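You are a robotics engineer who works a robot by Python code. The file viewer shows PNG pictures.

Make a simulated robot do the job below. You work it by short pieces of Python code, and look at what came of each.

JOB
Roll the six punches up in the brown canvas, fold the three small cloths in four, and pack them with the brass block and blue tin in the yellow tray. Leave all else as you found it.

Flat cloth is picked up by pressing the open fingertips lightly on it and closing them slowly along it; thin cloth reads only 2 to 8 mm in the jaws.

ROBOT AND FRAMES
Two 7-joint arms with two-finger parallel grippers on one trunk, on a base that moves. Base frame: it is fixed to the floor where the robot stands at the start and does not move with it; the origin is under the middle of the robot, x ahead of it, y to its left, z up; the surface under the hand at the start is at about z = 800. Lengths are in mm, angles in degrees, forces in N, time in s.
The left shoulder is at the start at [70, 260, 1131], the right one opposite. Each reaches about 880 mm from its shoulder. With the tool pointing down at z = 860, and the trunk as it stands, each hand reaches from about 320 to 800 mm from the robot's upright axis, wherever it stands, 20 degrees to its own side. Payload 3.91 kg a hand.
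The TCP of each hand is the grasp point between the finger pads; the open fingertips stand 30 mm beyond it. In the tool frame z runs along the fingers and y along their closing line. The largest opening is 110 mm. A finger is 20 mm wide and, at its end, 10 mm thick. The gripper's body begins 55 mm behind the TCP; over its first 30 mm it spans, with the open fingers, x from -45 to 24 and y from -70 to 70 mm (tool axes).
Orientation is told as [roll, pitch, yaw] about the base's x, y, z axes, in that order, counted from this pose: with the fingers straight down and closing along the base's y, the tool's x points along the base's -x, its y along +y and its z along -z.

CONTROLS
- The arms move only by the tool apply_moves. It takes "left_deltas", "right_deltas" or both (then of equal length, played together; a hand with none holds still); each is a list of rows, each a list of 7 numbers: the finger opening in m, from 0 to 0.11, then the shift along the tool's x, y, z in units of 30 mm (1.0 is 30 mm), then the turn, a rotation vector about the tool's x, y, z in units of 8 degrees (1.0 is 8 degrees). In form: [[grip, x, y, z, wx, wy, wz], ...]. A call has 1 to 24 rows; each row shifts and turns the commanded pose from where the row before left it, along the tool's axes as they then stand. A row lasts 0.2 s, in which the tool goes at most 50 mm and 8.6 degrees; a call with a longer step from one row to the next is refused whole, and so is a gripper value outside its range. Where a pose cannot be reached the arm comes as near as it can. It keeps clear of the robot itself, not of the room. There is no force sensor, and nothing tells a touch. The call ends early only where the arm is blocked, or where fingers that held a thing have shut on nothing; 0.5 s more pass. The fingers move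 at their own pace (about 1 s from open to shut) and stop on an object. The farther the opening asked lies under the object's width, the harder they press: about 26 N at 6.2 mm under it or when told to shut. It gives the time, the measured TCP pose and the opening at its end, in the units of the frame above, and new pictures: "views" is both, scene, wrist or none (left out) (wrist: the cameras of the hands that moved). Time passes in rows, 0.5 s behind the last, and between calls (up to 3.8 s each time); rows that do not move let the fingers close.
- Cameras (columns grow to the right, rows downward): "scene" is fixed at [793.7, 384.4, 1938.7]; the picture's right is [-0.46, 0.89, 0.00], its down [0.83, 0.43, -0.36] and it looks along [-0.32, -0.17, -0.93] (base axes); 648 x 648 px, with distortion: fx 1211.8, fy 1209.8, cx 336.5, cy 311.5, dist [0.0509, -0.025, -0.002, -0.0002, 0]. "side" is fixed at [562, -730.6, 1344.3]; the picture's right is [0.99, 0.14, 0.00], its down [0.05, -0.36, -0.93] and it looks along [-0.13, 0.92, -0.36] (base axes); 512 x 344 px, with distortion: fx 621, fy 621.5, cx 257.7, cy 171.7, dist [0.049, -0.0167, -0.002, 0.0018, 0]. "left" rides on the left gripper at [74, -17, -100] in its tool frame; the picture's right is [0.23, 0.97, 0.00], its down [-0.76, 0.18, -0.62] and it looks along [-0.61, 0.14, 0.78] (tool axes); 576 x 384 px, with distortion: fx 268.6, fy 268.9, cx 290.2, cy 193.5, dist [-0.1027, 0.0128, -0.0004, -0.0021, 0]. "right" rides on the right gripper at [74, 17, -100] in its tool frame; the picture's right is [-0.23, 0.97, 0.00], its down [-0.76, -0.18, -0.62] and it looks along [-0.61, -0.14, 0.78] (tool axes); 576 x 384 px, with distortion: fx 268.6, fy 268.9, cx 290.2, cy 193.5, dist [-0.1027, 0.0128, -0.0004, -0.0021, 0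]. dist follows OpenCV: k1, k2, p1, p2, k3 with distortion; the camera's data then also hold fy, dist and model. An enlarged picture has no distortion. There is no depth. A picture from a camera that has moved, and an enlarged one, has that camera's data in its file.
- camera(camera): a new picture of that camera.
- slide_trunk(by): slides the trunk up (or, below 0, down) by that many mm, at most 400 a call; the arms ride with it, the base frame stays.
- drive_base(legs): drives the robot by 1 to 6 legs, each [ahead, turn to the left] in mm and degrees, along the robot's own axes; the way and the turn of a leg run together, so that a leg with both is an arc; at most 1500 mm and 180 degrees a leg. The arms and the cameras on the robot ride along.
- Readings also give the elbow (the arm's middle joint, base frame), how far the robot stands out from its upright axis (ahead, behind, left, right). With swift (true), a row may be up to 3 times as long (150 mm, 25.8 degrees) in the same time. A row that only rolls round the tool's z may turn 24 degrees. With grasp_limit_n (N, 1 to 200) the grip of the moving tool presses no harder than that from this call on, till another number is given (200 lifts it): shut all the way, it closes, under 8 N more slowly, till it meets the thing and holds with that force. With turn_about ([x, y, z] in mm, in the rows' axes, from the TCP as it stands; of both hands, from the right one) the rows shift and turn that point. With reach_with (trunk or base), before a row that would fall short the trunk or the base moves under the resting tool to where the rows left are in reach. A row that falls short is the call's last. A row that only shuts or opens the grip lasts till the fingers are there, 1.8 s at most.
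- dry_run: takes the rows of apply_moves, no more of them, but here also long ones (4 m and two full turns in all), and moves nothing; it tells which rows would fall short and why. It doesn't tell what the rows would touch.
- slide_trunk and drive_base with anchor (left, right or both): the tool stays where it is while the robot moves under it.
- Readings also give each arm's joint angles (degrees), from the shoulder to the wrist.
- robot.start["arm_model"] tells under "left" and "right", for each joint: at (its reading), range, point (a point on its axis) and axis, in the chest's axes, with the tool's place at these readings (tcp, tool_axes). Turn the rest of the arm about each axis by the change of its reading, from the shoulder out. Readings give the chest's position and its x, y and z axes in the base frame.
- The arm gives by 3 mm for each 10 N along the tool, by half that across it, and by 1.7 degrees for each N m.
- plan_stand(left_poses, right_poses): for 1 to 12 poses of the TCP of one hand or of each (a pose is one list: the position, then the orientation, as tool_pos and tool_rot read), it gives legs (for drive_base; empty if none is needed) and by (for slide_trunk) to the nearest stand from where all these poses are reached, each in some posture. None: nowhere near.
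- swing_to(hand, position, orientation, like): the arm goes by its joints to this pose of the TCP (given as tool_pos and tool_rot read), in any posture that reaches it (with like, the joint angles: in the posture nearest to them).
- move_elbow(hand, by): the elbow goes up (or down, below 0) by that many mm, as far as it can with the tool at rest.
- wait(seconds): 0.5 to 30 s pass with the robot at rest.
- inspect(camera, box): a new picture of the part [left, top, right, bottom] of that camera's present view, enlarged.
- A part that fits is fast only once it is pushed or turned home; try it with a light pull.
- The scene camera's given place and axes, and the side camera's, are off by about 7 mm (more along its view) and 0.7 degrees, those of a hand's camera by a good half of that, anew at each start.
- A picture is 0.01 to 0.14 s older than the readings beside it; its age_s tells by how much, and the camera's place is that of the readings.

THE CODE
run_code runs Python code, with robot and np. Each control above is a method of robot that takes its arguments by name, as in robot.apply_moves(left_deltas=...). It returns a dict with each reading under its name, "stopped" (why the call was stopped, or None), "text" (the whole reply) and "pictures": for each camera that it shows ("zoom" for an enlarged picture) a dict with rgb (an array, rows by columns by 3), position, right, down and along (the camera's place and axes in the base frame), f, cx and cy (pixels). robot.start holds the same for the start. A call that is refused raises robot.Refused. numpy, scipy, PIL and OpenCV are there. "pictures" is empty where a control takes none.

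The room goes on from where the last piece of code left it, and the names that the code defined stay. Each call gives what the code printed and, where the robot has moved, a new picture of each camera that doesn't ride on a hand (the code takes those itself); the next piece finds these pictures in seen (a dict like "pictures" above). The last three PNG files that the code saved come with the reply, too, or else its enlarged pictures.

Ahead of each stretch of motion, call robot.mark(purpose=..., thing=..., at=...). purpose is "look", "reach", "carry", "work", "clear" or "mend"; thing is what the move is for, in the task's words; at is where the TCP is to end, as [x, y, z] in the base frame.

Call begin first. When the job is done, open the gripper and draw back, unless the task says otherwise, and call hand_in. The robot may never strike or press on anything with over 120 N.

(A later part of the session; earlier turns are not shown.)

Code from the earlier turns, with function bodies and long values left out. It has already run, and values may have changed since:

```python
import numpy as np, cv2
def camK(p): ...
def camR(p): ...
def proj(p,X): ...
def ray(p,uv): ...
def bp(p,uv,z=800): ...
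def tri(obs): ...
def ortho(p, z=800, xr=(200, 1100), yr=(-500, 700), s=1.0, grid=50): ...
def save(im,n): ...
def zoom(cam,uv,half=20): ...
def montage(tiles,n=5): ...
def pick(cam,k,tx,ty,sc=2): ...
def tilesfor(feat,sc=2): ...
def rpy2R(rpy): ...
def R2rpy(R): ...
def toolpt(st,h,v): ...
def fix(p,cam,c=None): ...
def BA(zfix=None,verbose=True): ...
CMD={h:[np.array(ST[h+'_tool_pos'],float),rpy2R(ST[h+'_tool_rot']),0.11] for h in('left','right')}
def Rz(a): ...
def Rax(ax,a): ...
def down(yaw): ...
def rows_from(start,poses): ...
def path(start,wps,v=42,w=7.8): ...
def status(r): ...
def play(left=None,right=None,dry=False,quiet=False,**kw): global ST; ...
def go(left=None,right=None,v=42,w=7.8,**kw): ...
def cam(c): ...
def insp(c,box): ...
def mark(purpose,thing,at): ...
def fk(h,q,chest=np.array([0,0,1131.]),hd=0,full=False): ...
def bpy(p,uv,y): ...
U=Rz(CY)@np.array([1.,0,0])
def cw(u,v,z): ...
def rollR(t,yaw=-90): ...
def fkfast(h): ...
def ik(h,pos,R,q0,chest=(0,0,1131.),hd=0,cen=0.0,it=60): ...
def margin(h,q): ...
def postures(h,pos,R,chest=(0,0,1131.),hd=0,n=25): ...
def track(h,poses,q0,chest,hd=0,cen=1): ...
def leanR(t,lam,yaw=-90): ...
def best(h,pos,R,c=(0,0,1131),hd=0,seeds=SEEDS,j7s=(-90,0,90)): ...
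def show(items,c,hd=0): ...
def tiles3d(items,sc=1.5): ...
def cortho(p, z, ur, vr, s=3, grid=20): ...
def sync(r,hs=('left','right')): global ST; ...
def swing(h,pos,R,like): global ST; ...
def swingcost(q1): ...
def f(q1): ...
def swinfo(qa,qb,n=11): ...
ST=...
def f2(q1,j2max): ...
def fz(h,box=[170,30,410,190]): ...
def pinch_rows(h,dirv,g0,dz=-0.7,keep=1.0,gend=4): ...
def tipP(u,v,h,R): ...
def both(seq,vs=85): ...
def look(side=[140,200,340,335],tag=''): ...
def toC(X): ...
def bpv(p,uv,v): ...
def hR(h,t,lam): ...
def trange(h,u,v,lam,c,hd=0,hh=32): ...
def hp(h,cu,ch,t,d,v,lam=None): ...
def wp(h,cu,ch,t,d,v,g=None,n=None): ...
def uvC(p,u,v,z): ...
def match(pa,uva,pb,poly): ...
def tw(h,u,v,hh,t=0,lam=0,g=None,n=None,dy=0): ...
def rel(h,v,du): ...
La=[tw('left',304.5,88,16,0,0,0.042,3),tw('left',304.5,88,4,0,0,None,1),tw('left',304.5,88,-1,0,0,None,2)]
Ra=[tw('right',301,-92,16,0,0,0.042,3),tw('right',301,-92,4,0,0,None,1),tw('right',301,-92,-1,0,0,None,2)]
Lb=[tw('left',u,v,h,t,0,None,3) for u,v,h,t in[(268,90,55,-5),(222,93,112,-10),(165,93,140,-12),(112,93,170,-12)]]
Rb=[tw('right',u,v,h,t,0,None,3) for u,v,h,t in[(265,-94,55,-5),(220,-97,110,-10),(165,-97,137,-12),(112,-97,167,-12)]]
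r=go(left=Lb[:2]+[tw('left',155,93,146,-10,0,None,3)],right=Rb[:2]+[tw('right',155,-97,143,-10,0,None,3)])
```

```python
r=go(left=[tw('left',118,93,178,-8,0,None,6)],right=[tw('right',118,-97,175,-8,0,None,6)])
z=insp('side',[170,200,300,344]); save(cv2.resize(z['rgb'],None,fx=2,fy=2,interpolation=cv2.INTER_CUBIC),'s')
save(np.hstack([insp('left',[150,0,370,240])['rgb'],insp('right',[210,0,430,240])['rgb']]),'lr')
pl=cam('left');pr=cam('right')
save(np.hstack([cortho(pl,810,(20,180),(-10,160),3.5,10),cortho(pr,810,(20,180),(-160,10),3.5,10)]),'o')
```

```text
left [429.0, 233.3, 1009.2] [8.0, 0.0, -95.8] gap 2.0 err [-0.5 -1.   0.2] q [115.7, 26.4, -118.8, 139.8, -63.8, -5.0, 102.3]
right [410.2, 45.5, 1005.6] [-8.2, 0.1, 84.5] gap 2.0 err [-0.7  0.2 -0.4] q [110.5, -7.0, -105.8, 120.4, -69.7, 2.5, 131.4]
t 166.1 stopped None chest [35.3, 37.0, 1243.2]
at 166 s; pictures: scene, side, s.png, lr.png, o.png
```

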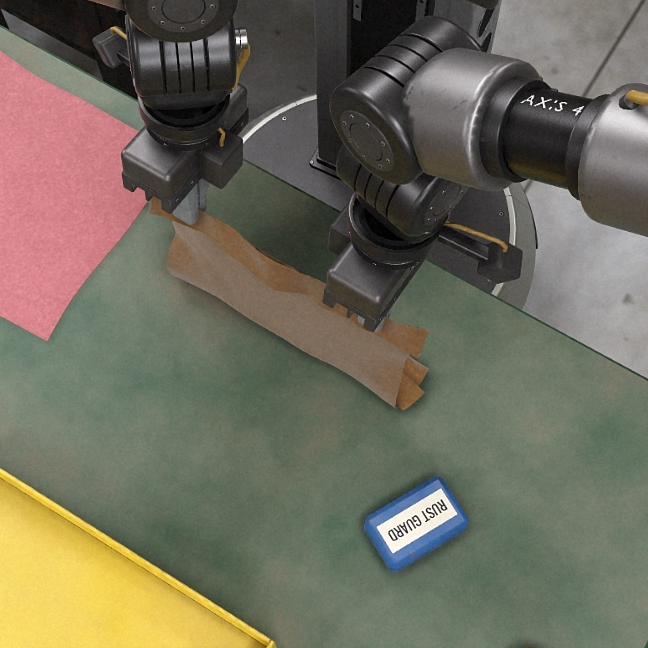

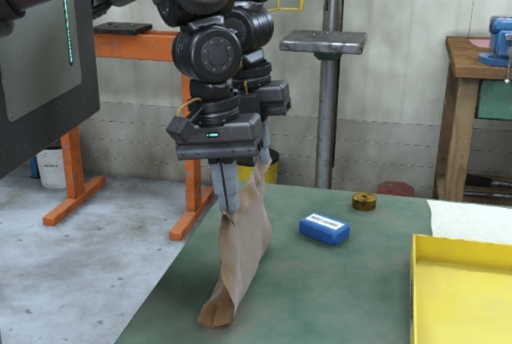

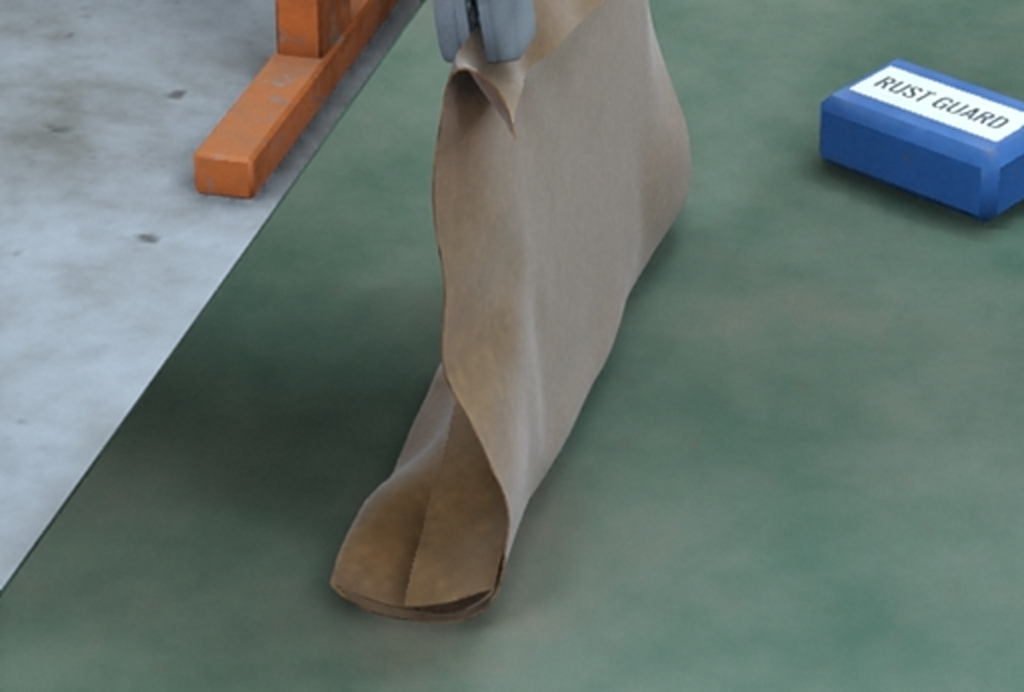

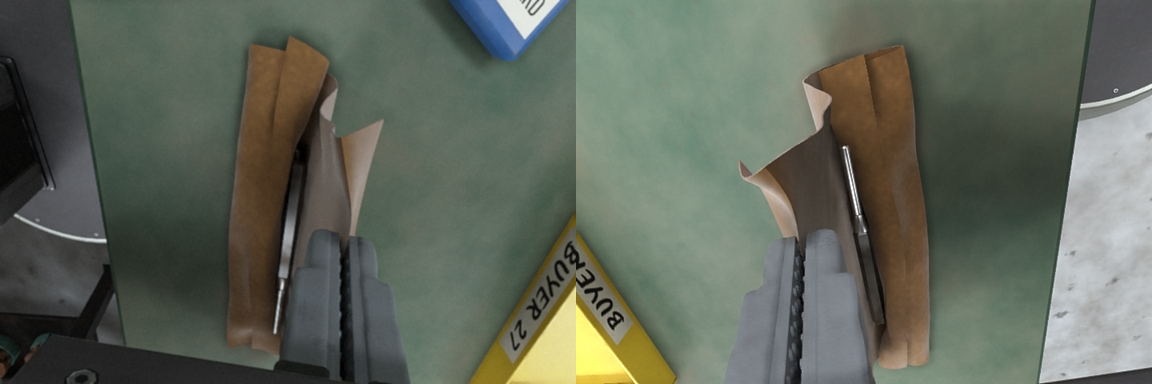

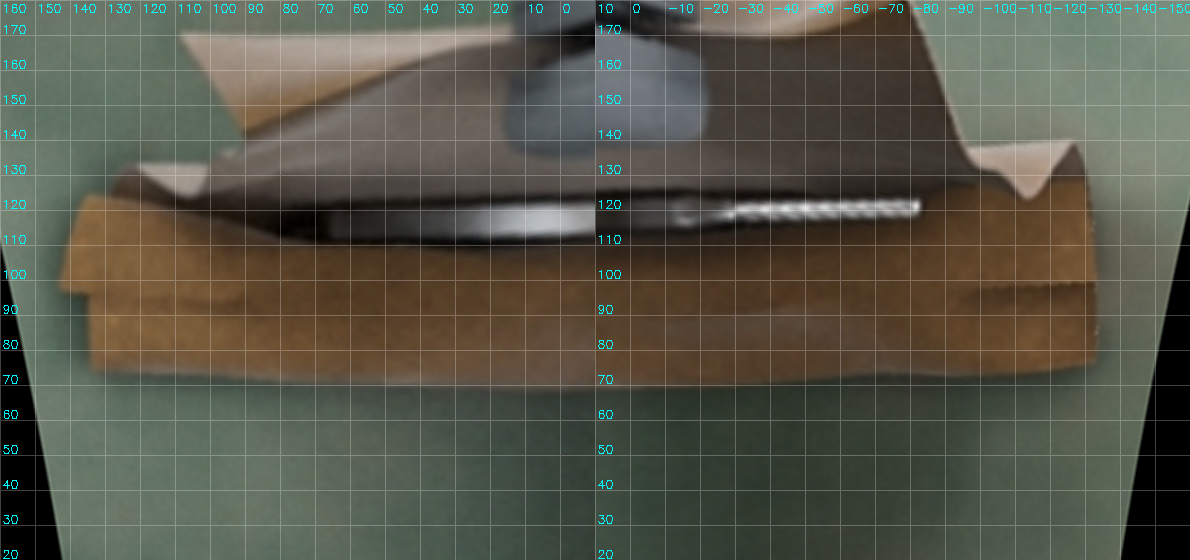

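```python
Lb=[tw('left',u,93,h,t,0,None,3) for u,h,t in[(80,160,8),(35,122,18),(2,68,18),(-12,22,12)]]
Rb=[tw('right',u,-97,h,t,0,None,3) for u,h,t in[(80,157,8),(35,120,18),(2,67,18),(-12,22,12)]]
r=go(left=Lb,right=Rb,dry=True)
if 'every row' in r['text']:
    mark('work','brown canvas',Lb[-1][0])
    r=go(left=Lb,right=Rb)
    look([120,220,300,344])
    zs=insp('scene',[130,150,490,510]); save(cortho(zs,815,(-40,160),(-160,160),3.5,10),'o2')
```

```text
every row is in reach
left [310.7, 245.6, 853.0] [-12.0, 0.0, -95.9] gap 2.0 err [ 0.3 -0.4  0.4] q [87.9, 24.3, -126.0, 135.9, -61.8, -15.2, 99.1]
right [291.2, 56.5, 852.4] [11.7, 0.2, 84.4] gap 2.0 err [-0.7 -0.4 -0.2] q [85.4, -10.7, -116.1, 116.2, -61.4, -5.9, 129.4]
t 169.3 stopped None chest [35.3, 36.5, 1244.5]
at 169 s; pictures: scene, side, lr.png, s.png, o2.png
```

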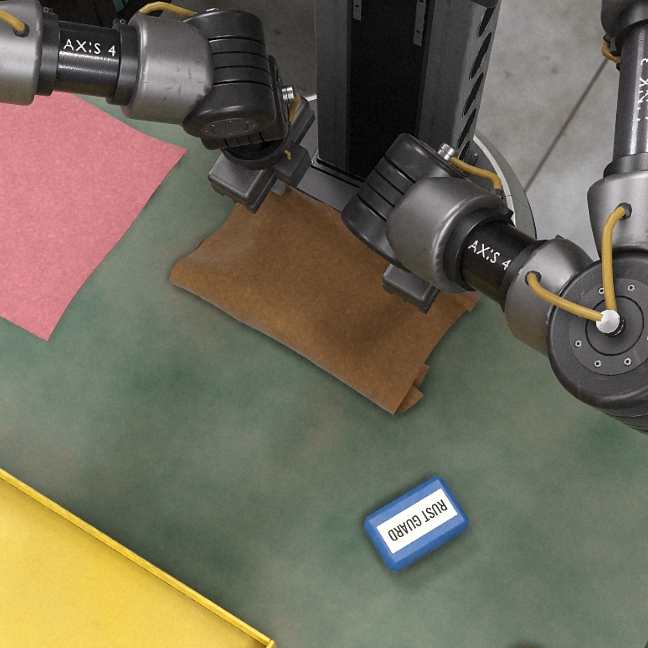

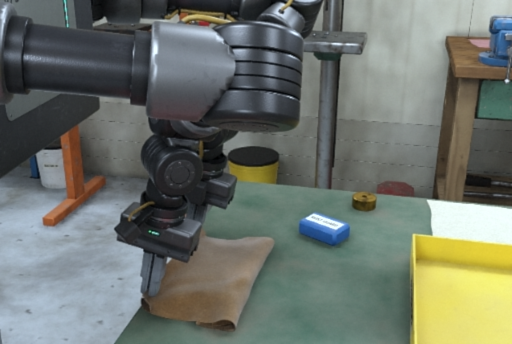

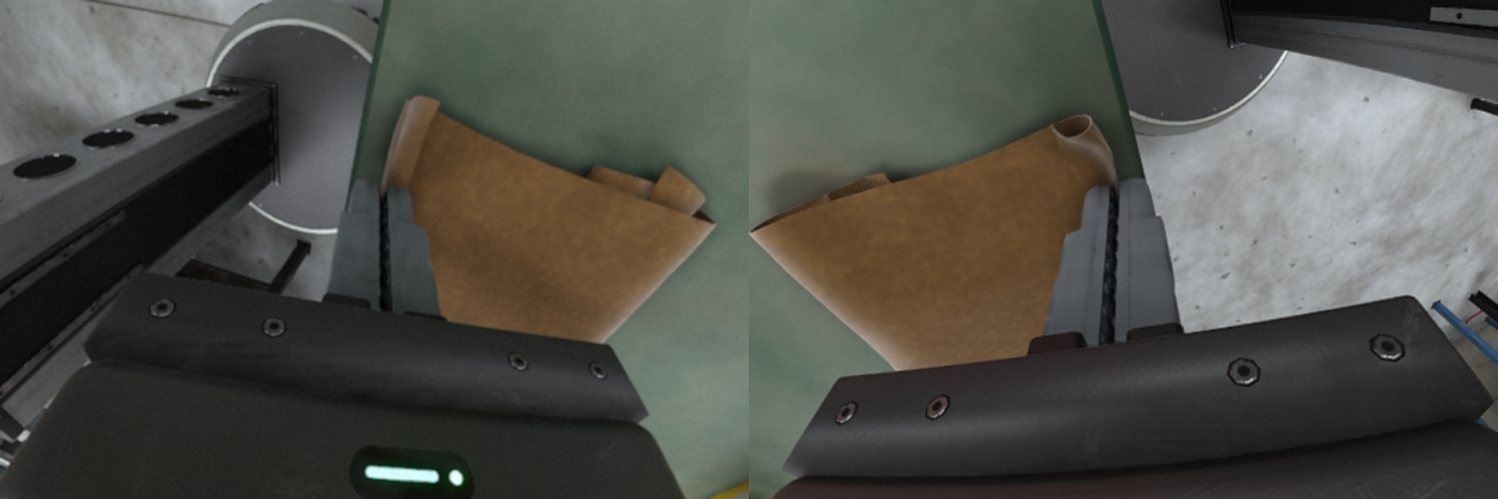

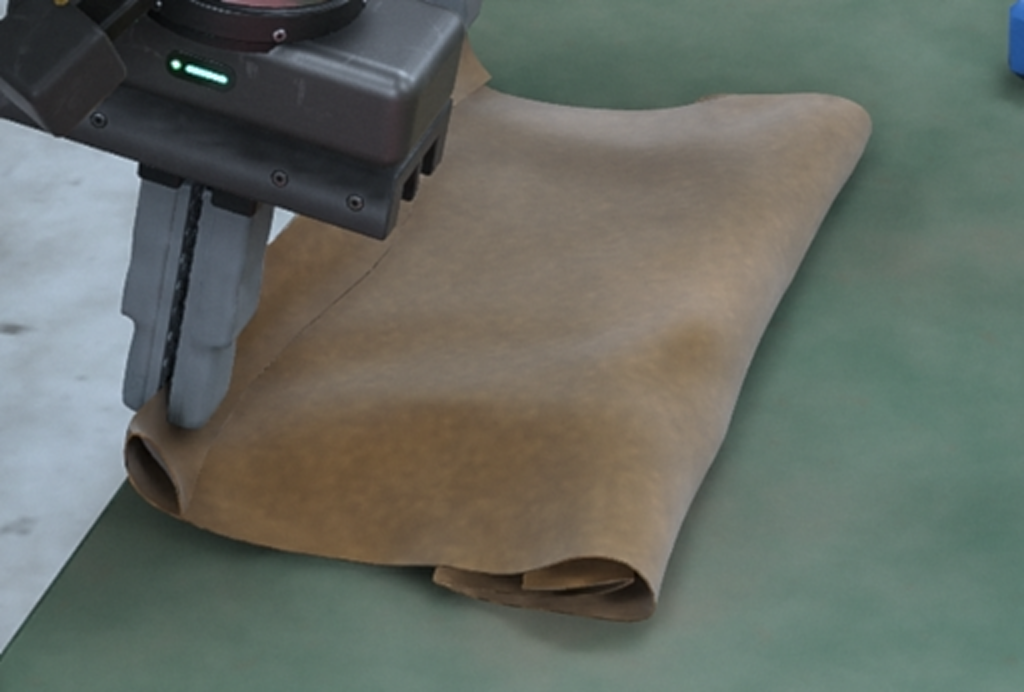

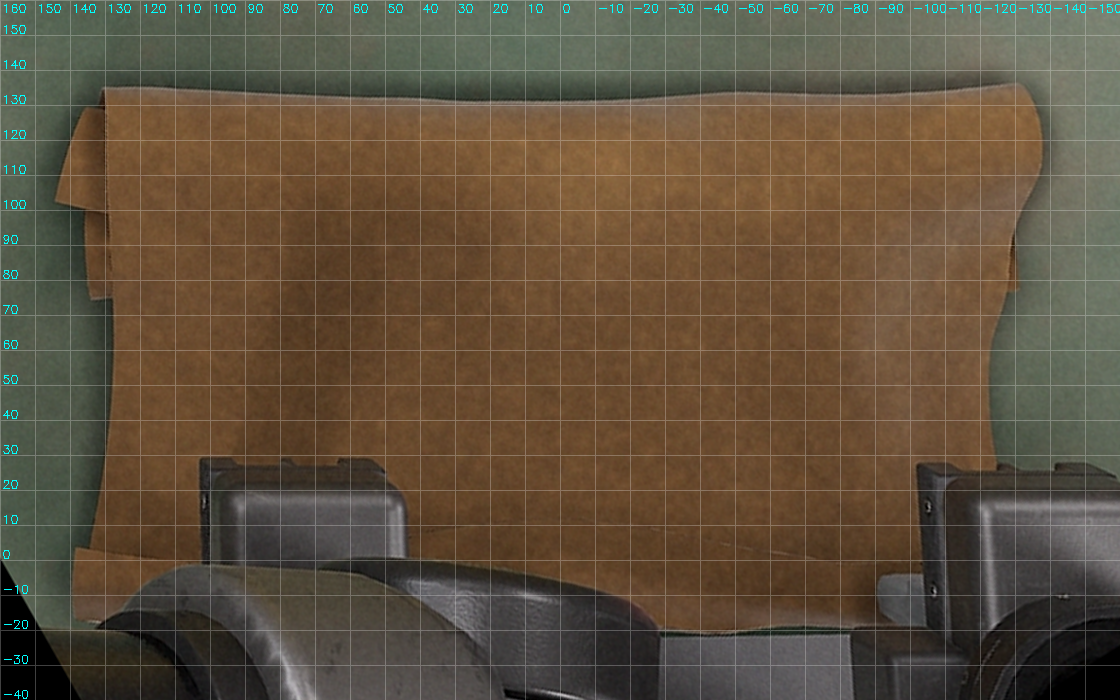

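```python
mark('clear','brown canvas',cw(0,100,870))
r=go(left=[tw('left',-8,93,22,10,0,0.026,2)],right=[tw('right',-8,-97,22,10,0,0.026,2)],quiet=True)
La=[tw('left',-4,96,50,8,0,None,2),tw('left',100,113,55,0,0,0.082,4),tw('left',102,113,30,0,0,None,1)]
Ra=[tw('right',-4,-100,50,8,0,None,2),tw('right',100,-114,55,0,0,0.082,4),tw('right',102,-114,30,0,0,None,1)]
mark('reach','brown canvas',cw(102,113,831))
r=go(left=La,right=Ra)
look([120,220,300,344])
pl=cam('left');pr=cam('right')
save(np.hstack([cortho(pl,808,(-40,170),(20,160),3.5,10),cortho(pr,808,(-40,170),(-160,-20),3.5,10)]),'o')
```

```text
left [420.1, 254.2, 861.9] [0.1, 0.1, -95.9] gap 81.6 err [ 0.5 -1.2  0.6] q [92.7, 28.7, -123.8, 125.8, -61.6, -16.3, 86.3]
right [397.7, 29.1, 861.4] [-0.2, 0.4, 84.4] gap 81.6 err [ 0.2 -0.4  0.1] q [91.8, -5.9, -118.6, 111.4, -62.7, -8.4, 120.4]
t 172.1 stopped None chest [35.9, 36.8, 1242.7]
at 172 s; pictures: scene, side, lr.png, s.png, o.png
```

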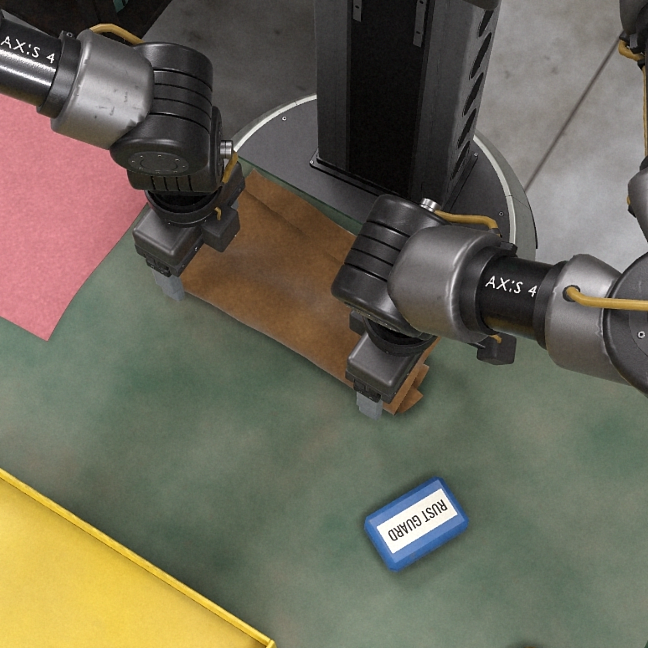

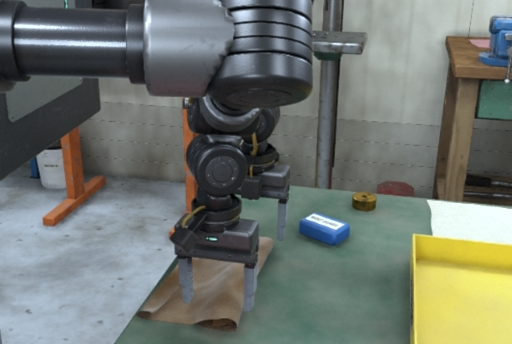

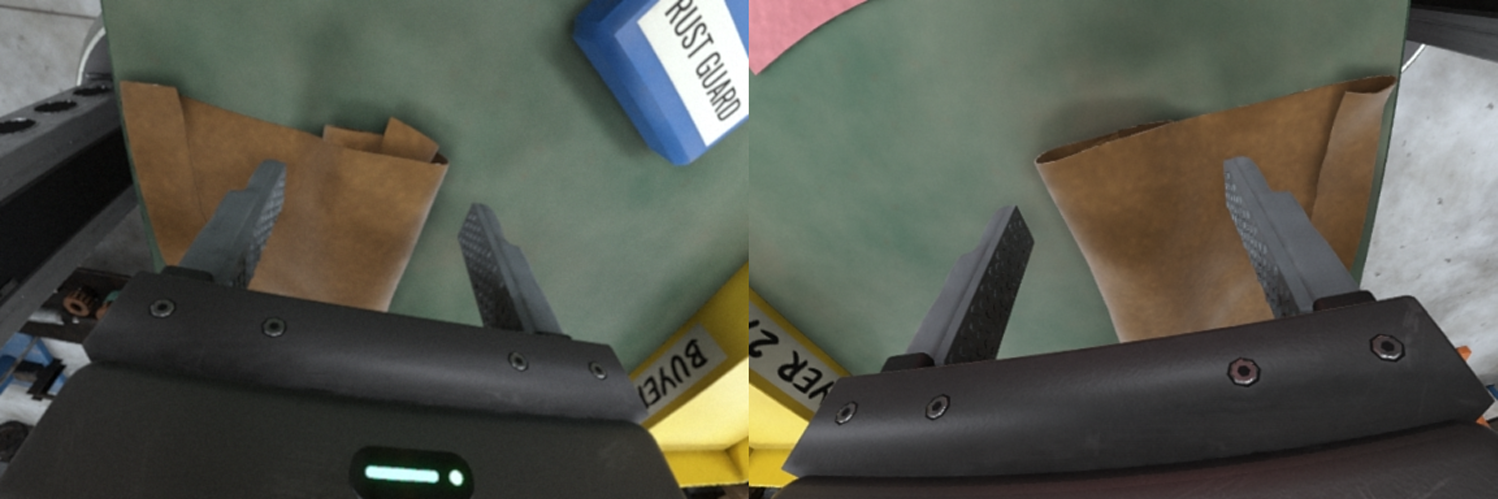

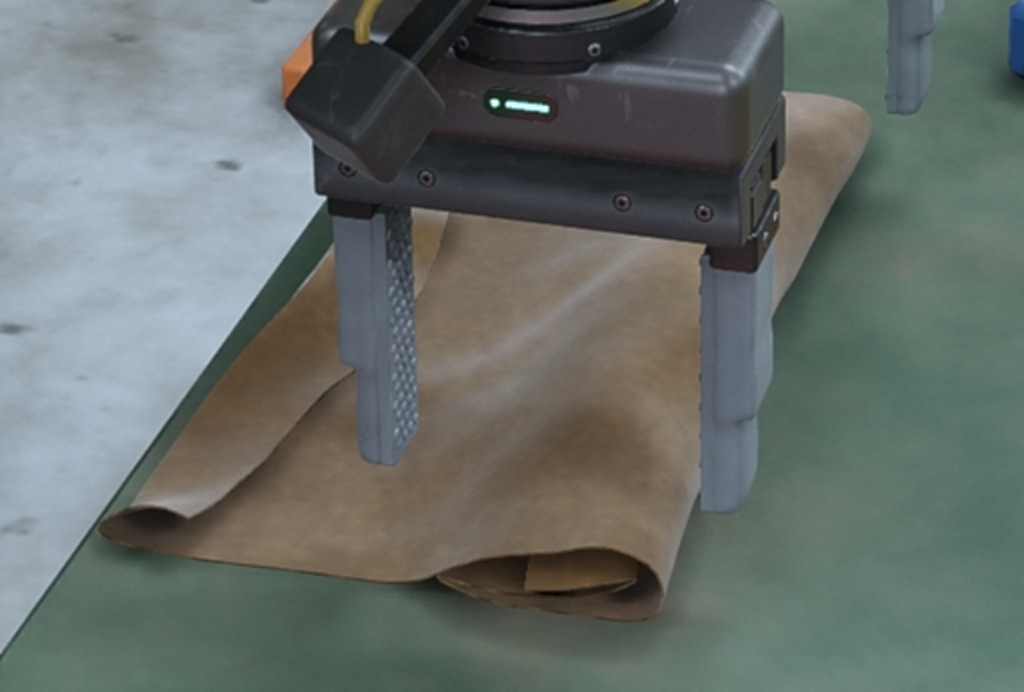

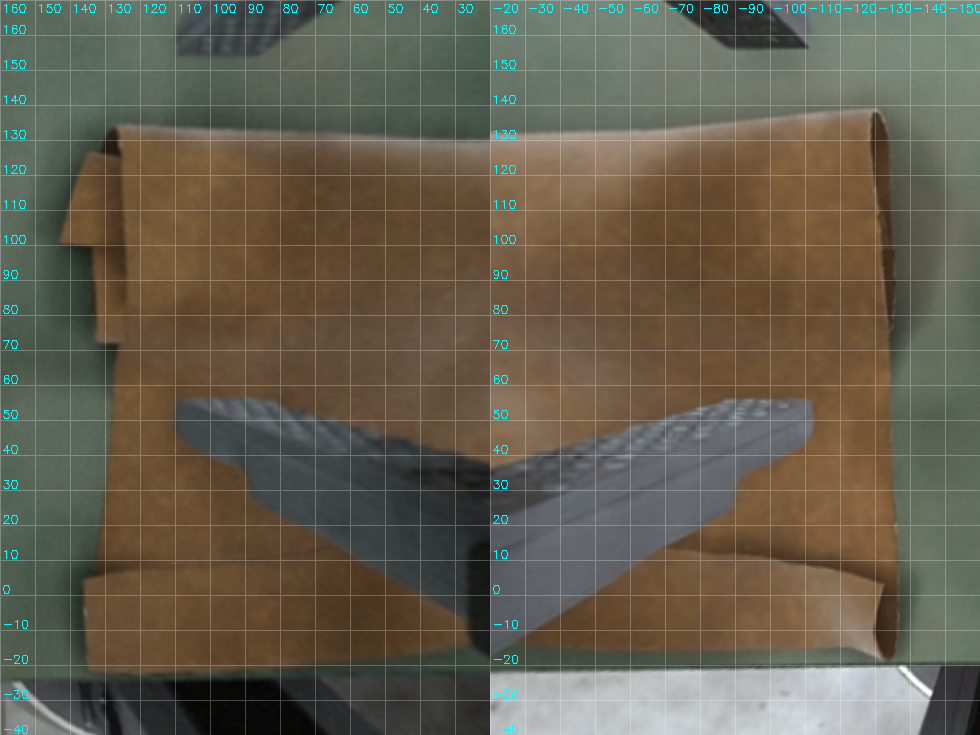

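```python
status(ST)
p=cam('scene'); save(p['rgb'],'scene.png')
```

```text
left [420.1, 254.2, 861.9] [0.1, 0.1, -95.9] gap 81.6 err [ 0.5 -1.2  0.6] q [92.7, 28.7, -123.8, 125.8, -61.6, -16.3, 86.3]
right [397.7, 29.1, 861.4] [-0.2, 0.4, 84.4] gap 81.6 err [ 0.2 -0.4  0.1] q [91.8, -5.9, -118.6, 111.4, -62.7, -8.4, 120.4]
t 172.1 stopped None chest [35.9, 36.8, 1242.7]
at 172 s; pictures: scene.png.png
```

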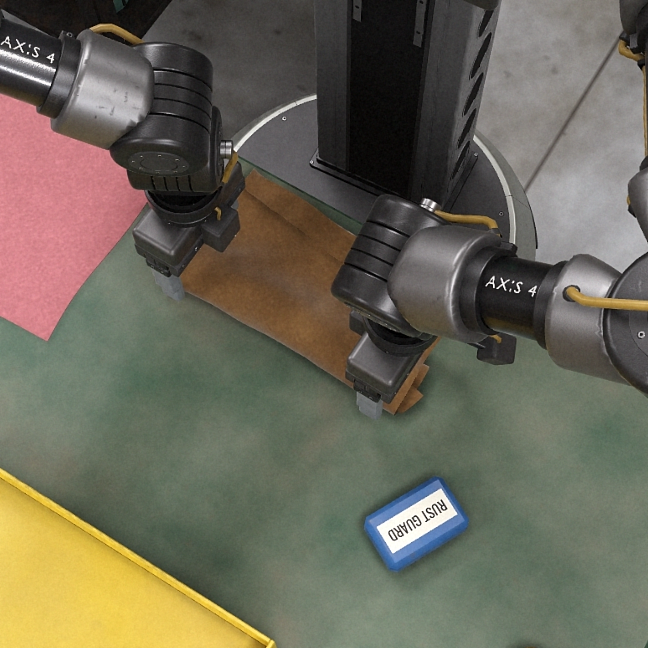

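```python
look()
p=cam('side'); save(cv2.resize(p['rgb'],None,fx=2,fy=2,interpolation=cv2.INTER_CUBIC),'sidefull')
```

```text
at 172 s; pictures: lr.png, s.png, sidefull.png
```

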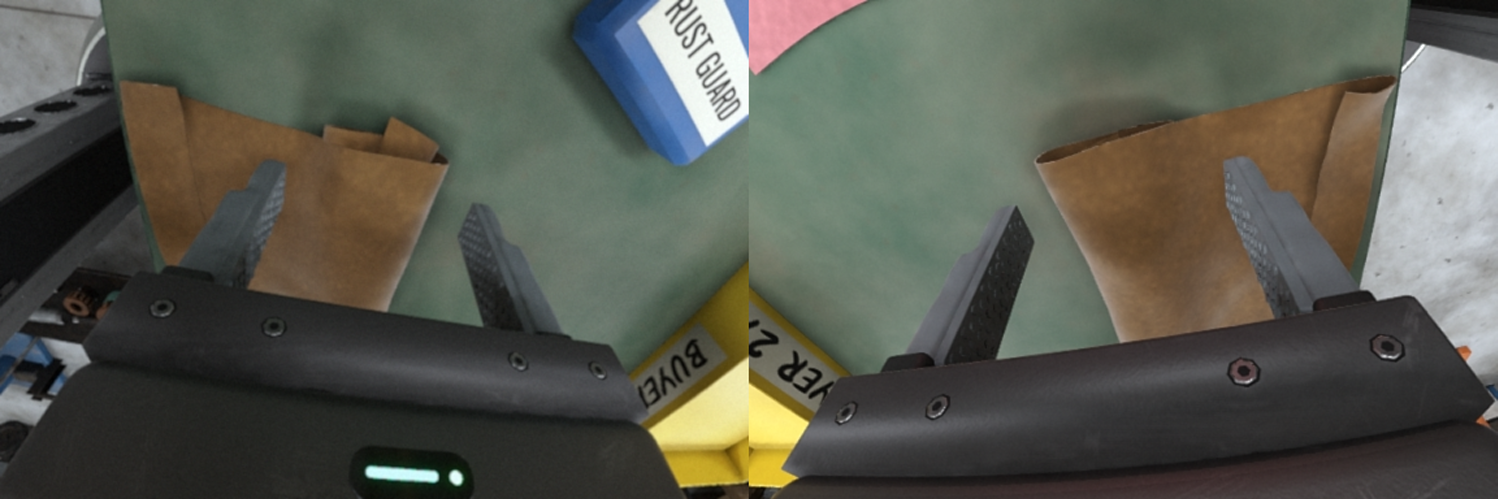

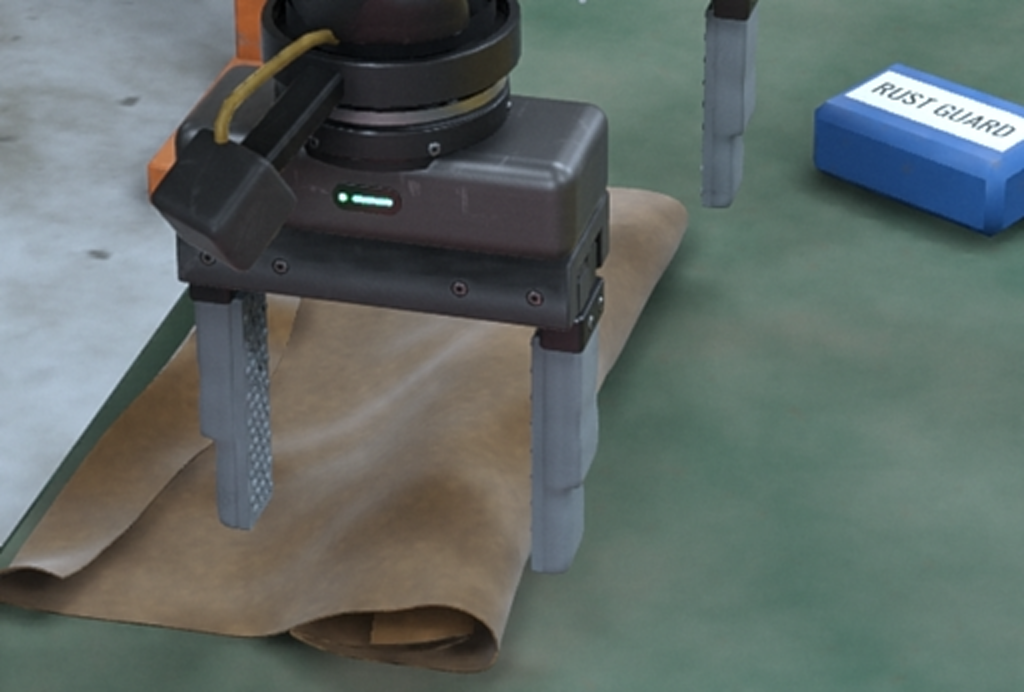

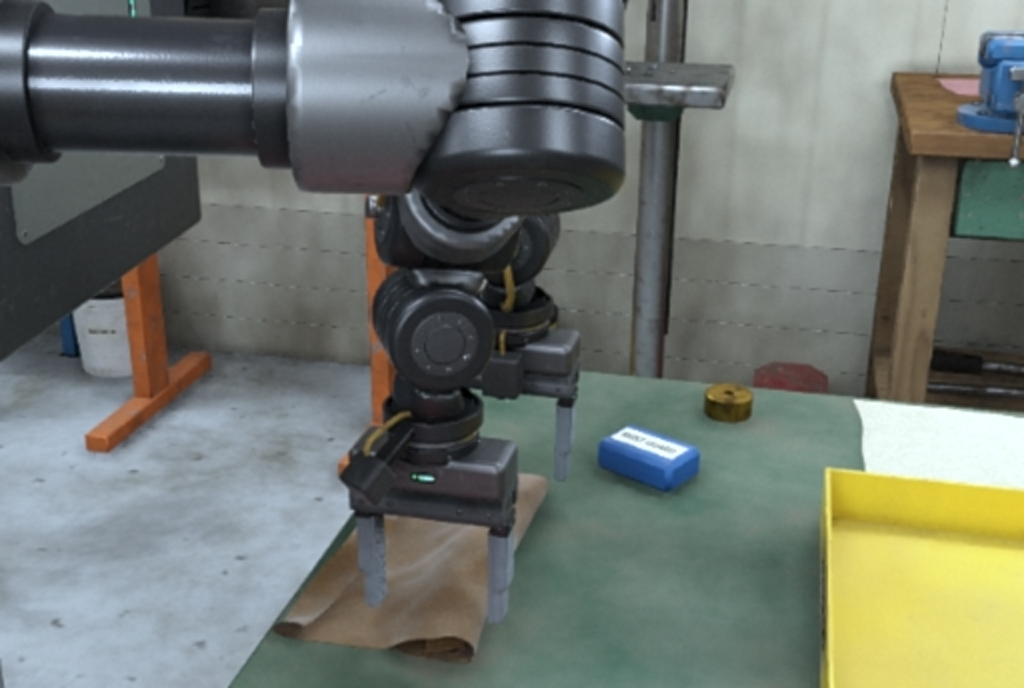

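```python
mark('reach','brown canvas',tw('left',102,113,-1)[0])
L=path(CMD['left'],[tw('left',102,113,6,g=0.082),tw('left',102,113,-1,g=0.082,n=2)])
Rr=path(CMD['right'],[tw('right',102,-114,6,g=0.082),tw('right',102,-114,-1,g=0.082,n=2)])
gs=list(np.arange(76,9,-6.0))+[0,0,0]
L+=[[L[-1][0],L[-1][1],g/1000] for g in gs]
Rr+=[[Rr[-1][0],Rr[-1][1],g/1000] for g in gs]
r=play(L,Rr)
look()
```

```text
left [419.6, 254.5, 831.7] [0.1, 0.1, -95.9] gap 4.1 err [-0.  -0.9  1.4] q [88.6, 28.6, -124.2, 122.2, -60.3, -18.9, 83.1]
right [396.8, 29.3, 831.4] [0.1, 0.0, 84.5] gap 4.4 err [-0.7 -0.2  1.1] q [89.0, -6.4, -121.8, 108.4, -59.8, -10.4, 117.7]
t 190.1 stopped None chest [34.6, 36.8, 1240.5]
at 190 s; pictures: scene, side, lr.png, s.png
```

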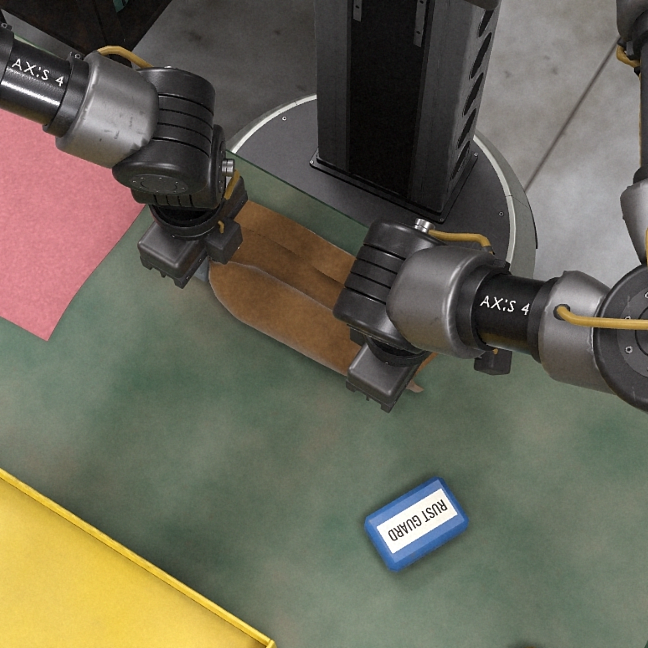

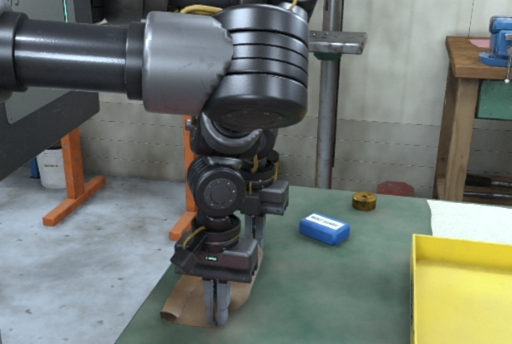

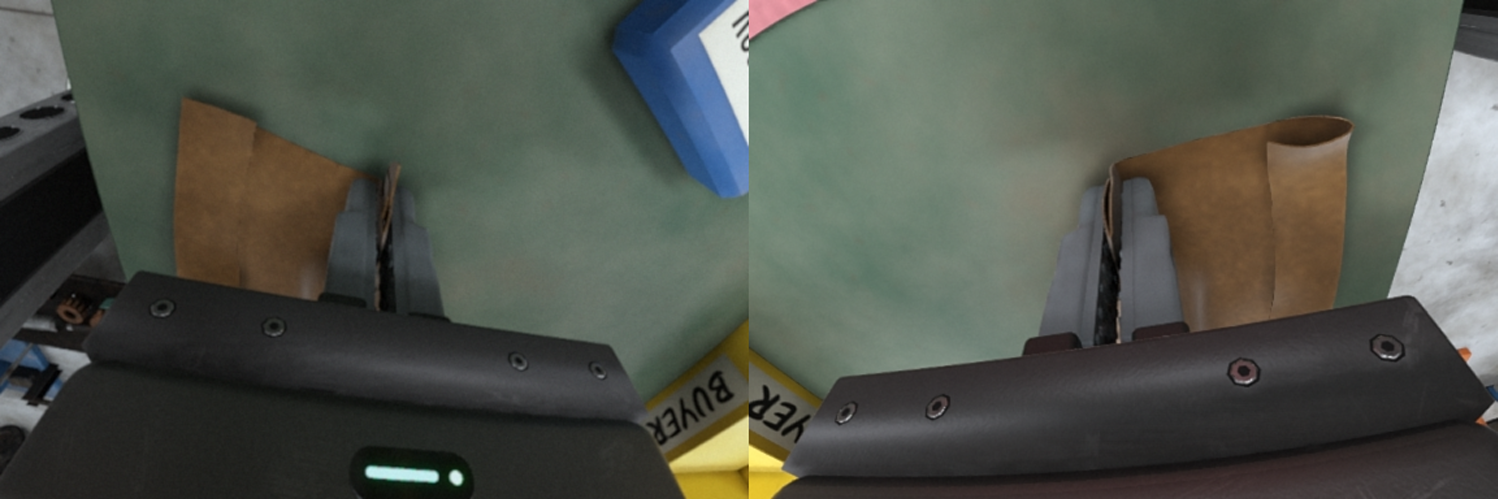

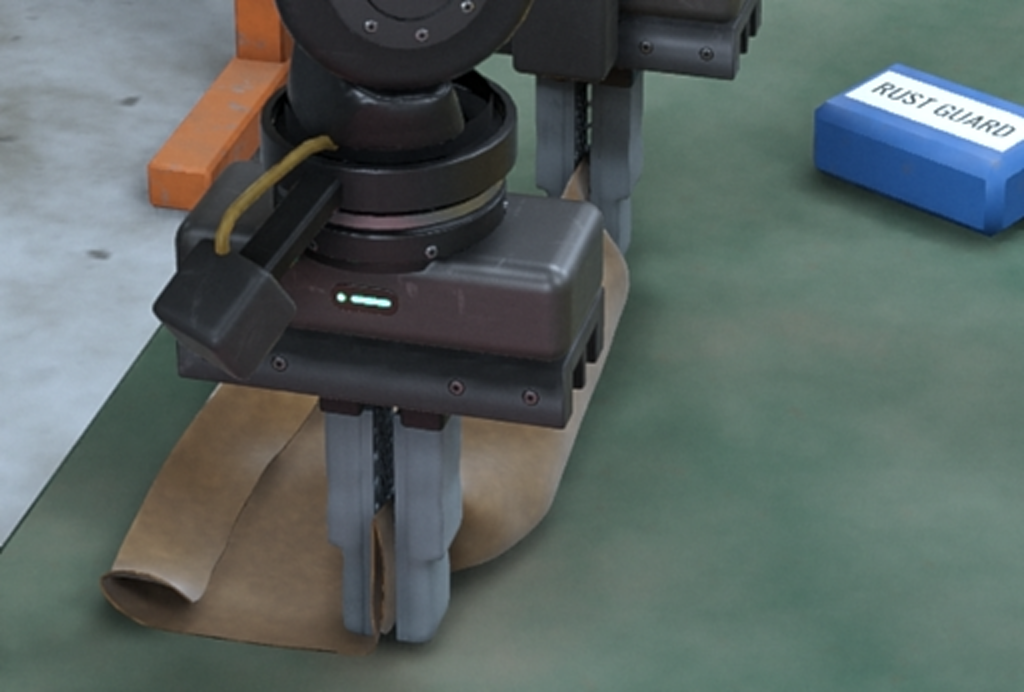

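```python
mark('work','brown canvas',tw('left',130,108,45)[0])
r=go(left=[tw('left',104,109,14,g=0,n=3),tw('left',120,107,45,g=0,n=3)],right=[tw('right',104,-110,14,g=0,n=3),tw('right',120,-108,45,g=0,n=3)])
look([140,170,340,305])
```

```text
left [436.9, 246.7, 876.8] [0.1, 0.3, -95.9] gap 4.1 err [-0.1 -1.   0.5] q [94.7, 27.7, -122.3, 123.7, -62.5, -12.7, 85.8]
right [415.7, 33.9, 875.7] [0.1, 0.1, 84.5] gap 4.4 err [-0.3  0.2 -0.6] q [94.0, -5.4, -118.0, 109.0, -61.8, -5.0, 117.7]
t 191.8 stopped None chest [35.6, 37.1, 1243.4]
at 192 s; pictures: scene, side, lr.png, s.png
```

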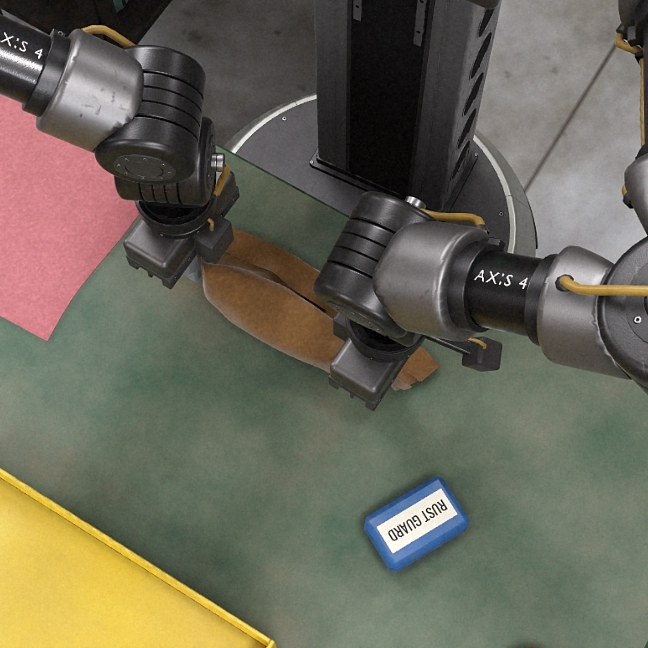

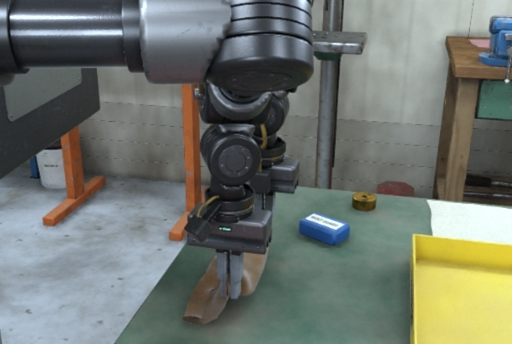

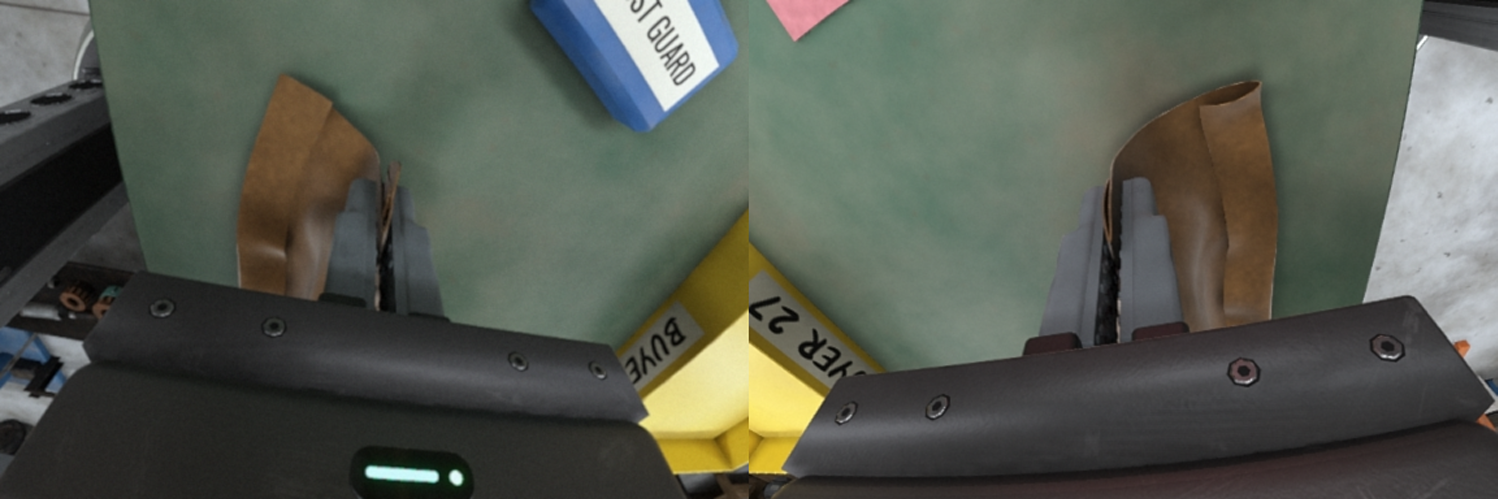

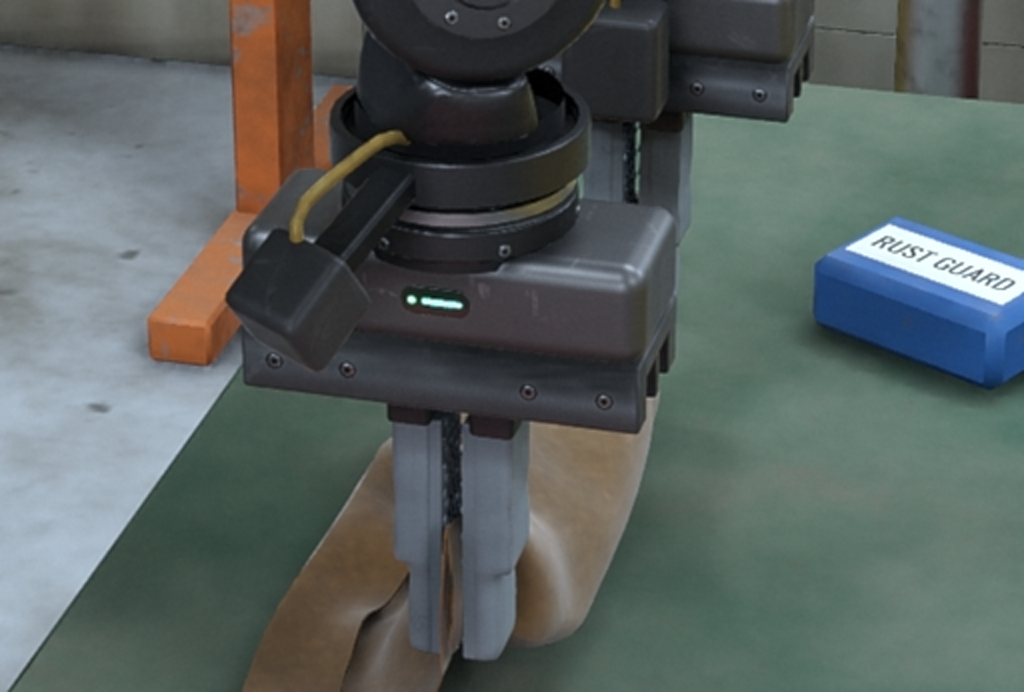

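```python
mark('work','brown canvas',tw('left',235,107,130)[0])
r=go(left=[tw('left',170,107,95,g=0,n=4),tw('left',235,107,130,g=0,n=5)],right=[tw('right',170,-108,95,g=0,n=4),tw('right',235,-108,130,g=0,n=5)])
look([180,120,420,320])
```

```text
left [552.0, 234.5, 961.6] [0.0, 0.3, -95.9] gap 4.1 err [ 0.6 -2.   0.3] q [104.9, 24.3, -118.5, 103.8, -65.5, 7.9, 71.9]
right [530.6, 22.4, 960.4] [0.1, 0.1, 84.6] gap 4.4 err [ 0.2 -0.1 -0.9] q [103.4, -0.7, -114.9, 93.1, -64.4, 12.2, 99.1]
t 194.3 stopped None chest [35.8, 37.0, 1243.4]
at 195 s; pictures: scene, side, lr.png, s.png
```

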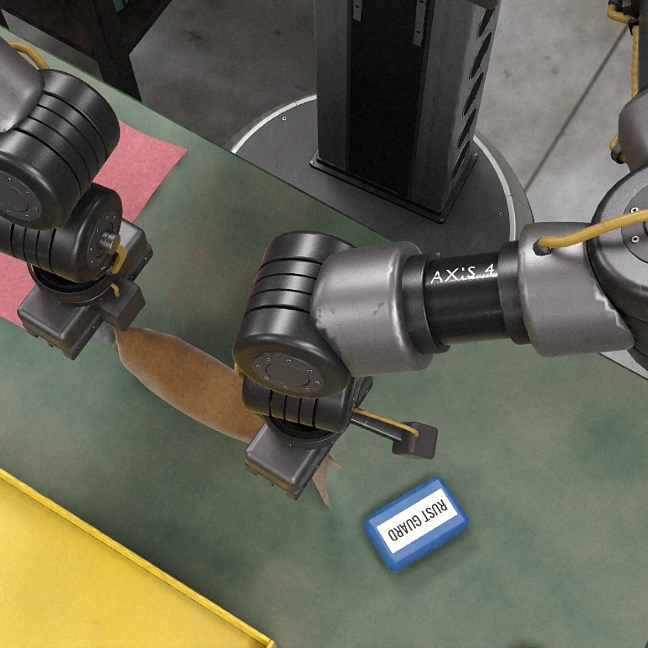

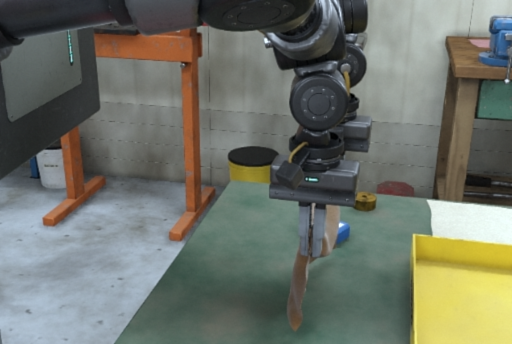

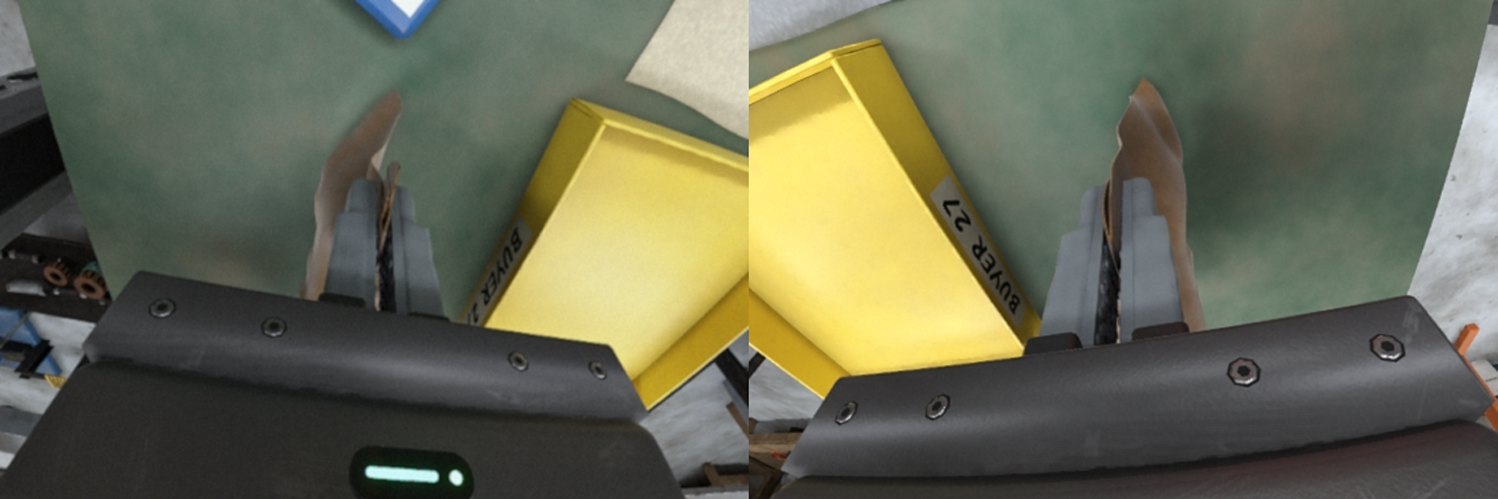

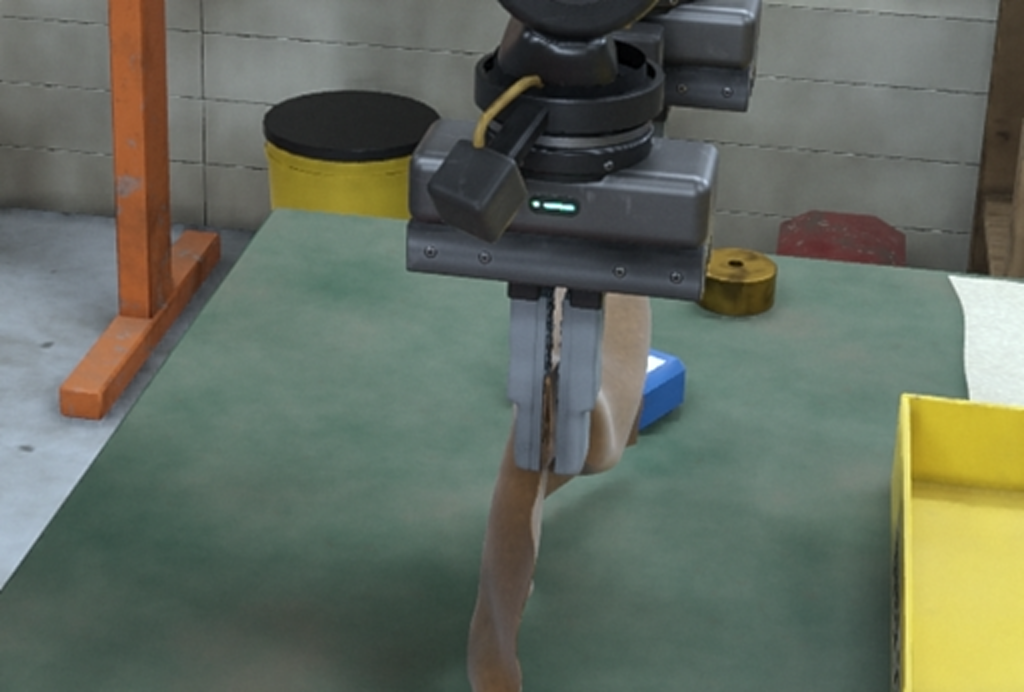

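```python
ps=cam('side'); pr=cam('right'); pl=cam('left'); pc=cam('scene')
Xr=tri([(ps,(295.5,331.5)),(pr,(1144/1.3-576,79/1.3))]); print(Xr)
Xl=tri([(pc,(330,509)),(pl,(400/1.3,92/1.3))]); print(Xl)
for X in (Xr,Xl):
    X=X[0] if isinstance(X,tuple) else X
    print(toC(X))
z=insp('side',[240,220,370,344]); save(cv2.resize(z['rgb'],None,fx=2,fy=2,interpolation=cv2.INTER_CUBIC),'s')
save(cv2.resize(np.hstack([fz('left'),fz('right')]),None,fx=1.3,fy=1.3,interpolation=cv2.INTER_CUBIC),'lr')
```

```text
(array([512.38893359,   6.00467531, 813.98943845]), [np.float64(2.0), np.float64(2.0)])
(array([564.07250039, 256.85252867, 818.33845568]), [np.float64(0.1), np.float64(0.1)])
[ 218.6 -126.2   12.7]
[245.6 128.5  17. ]
at 195 s; pictures: s.png, lr.png
```

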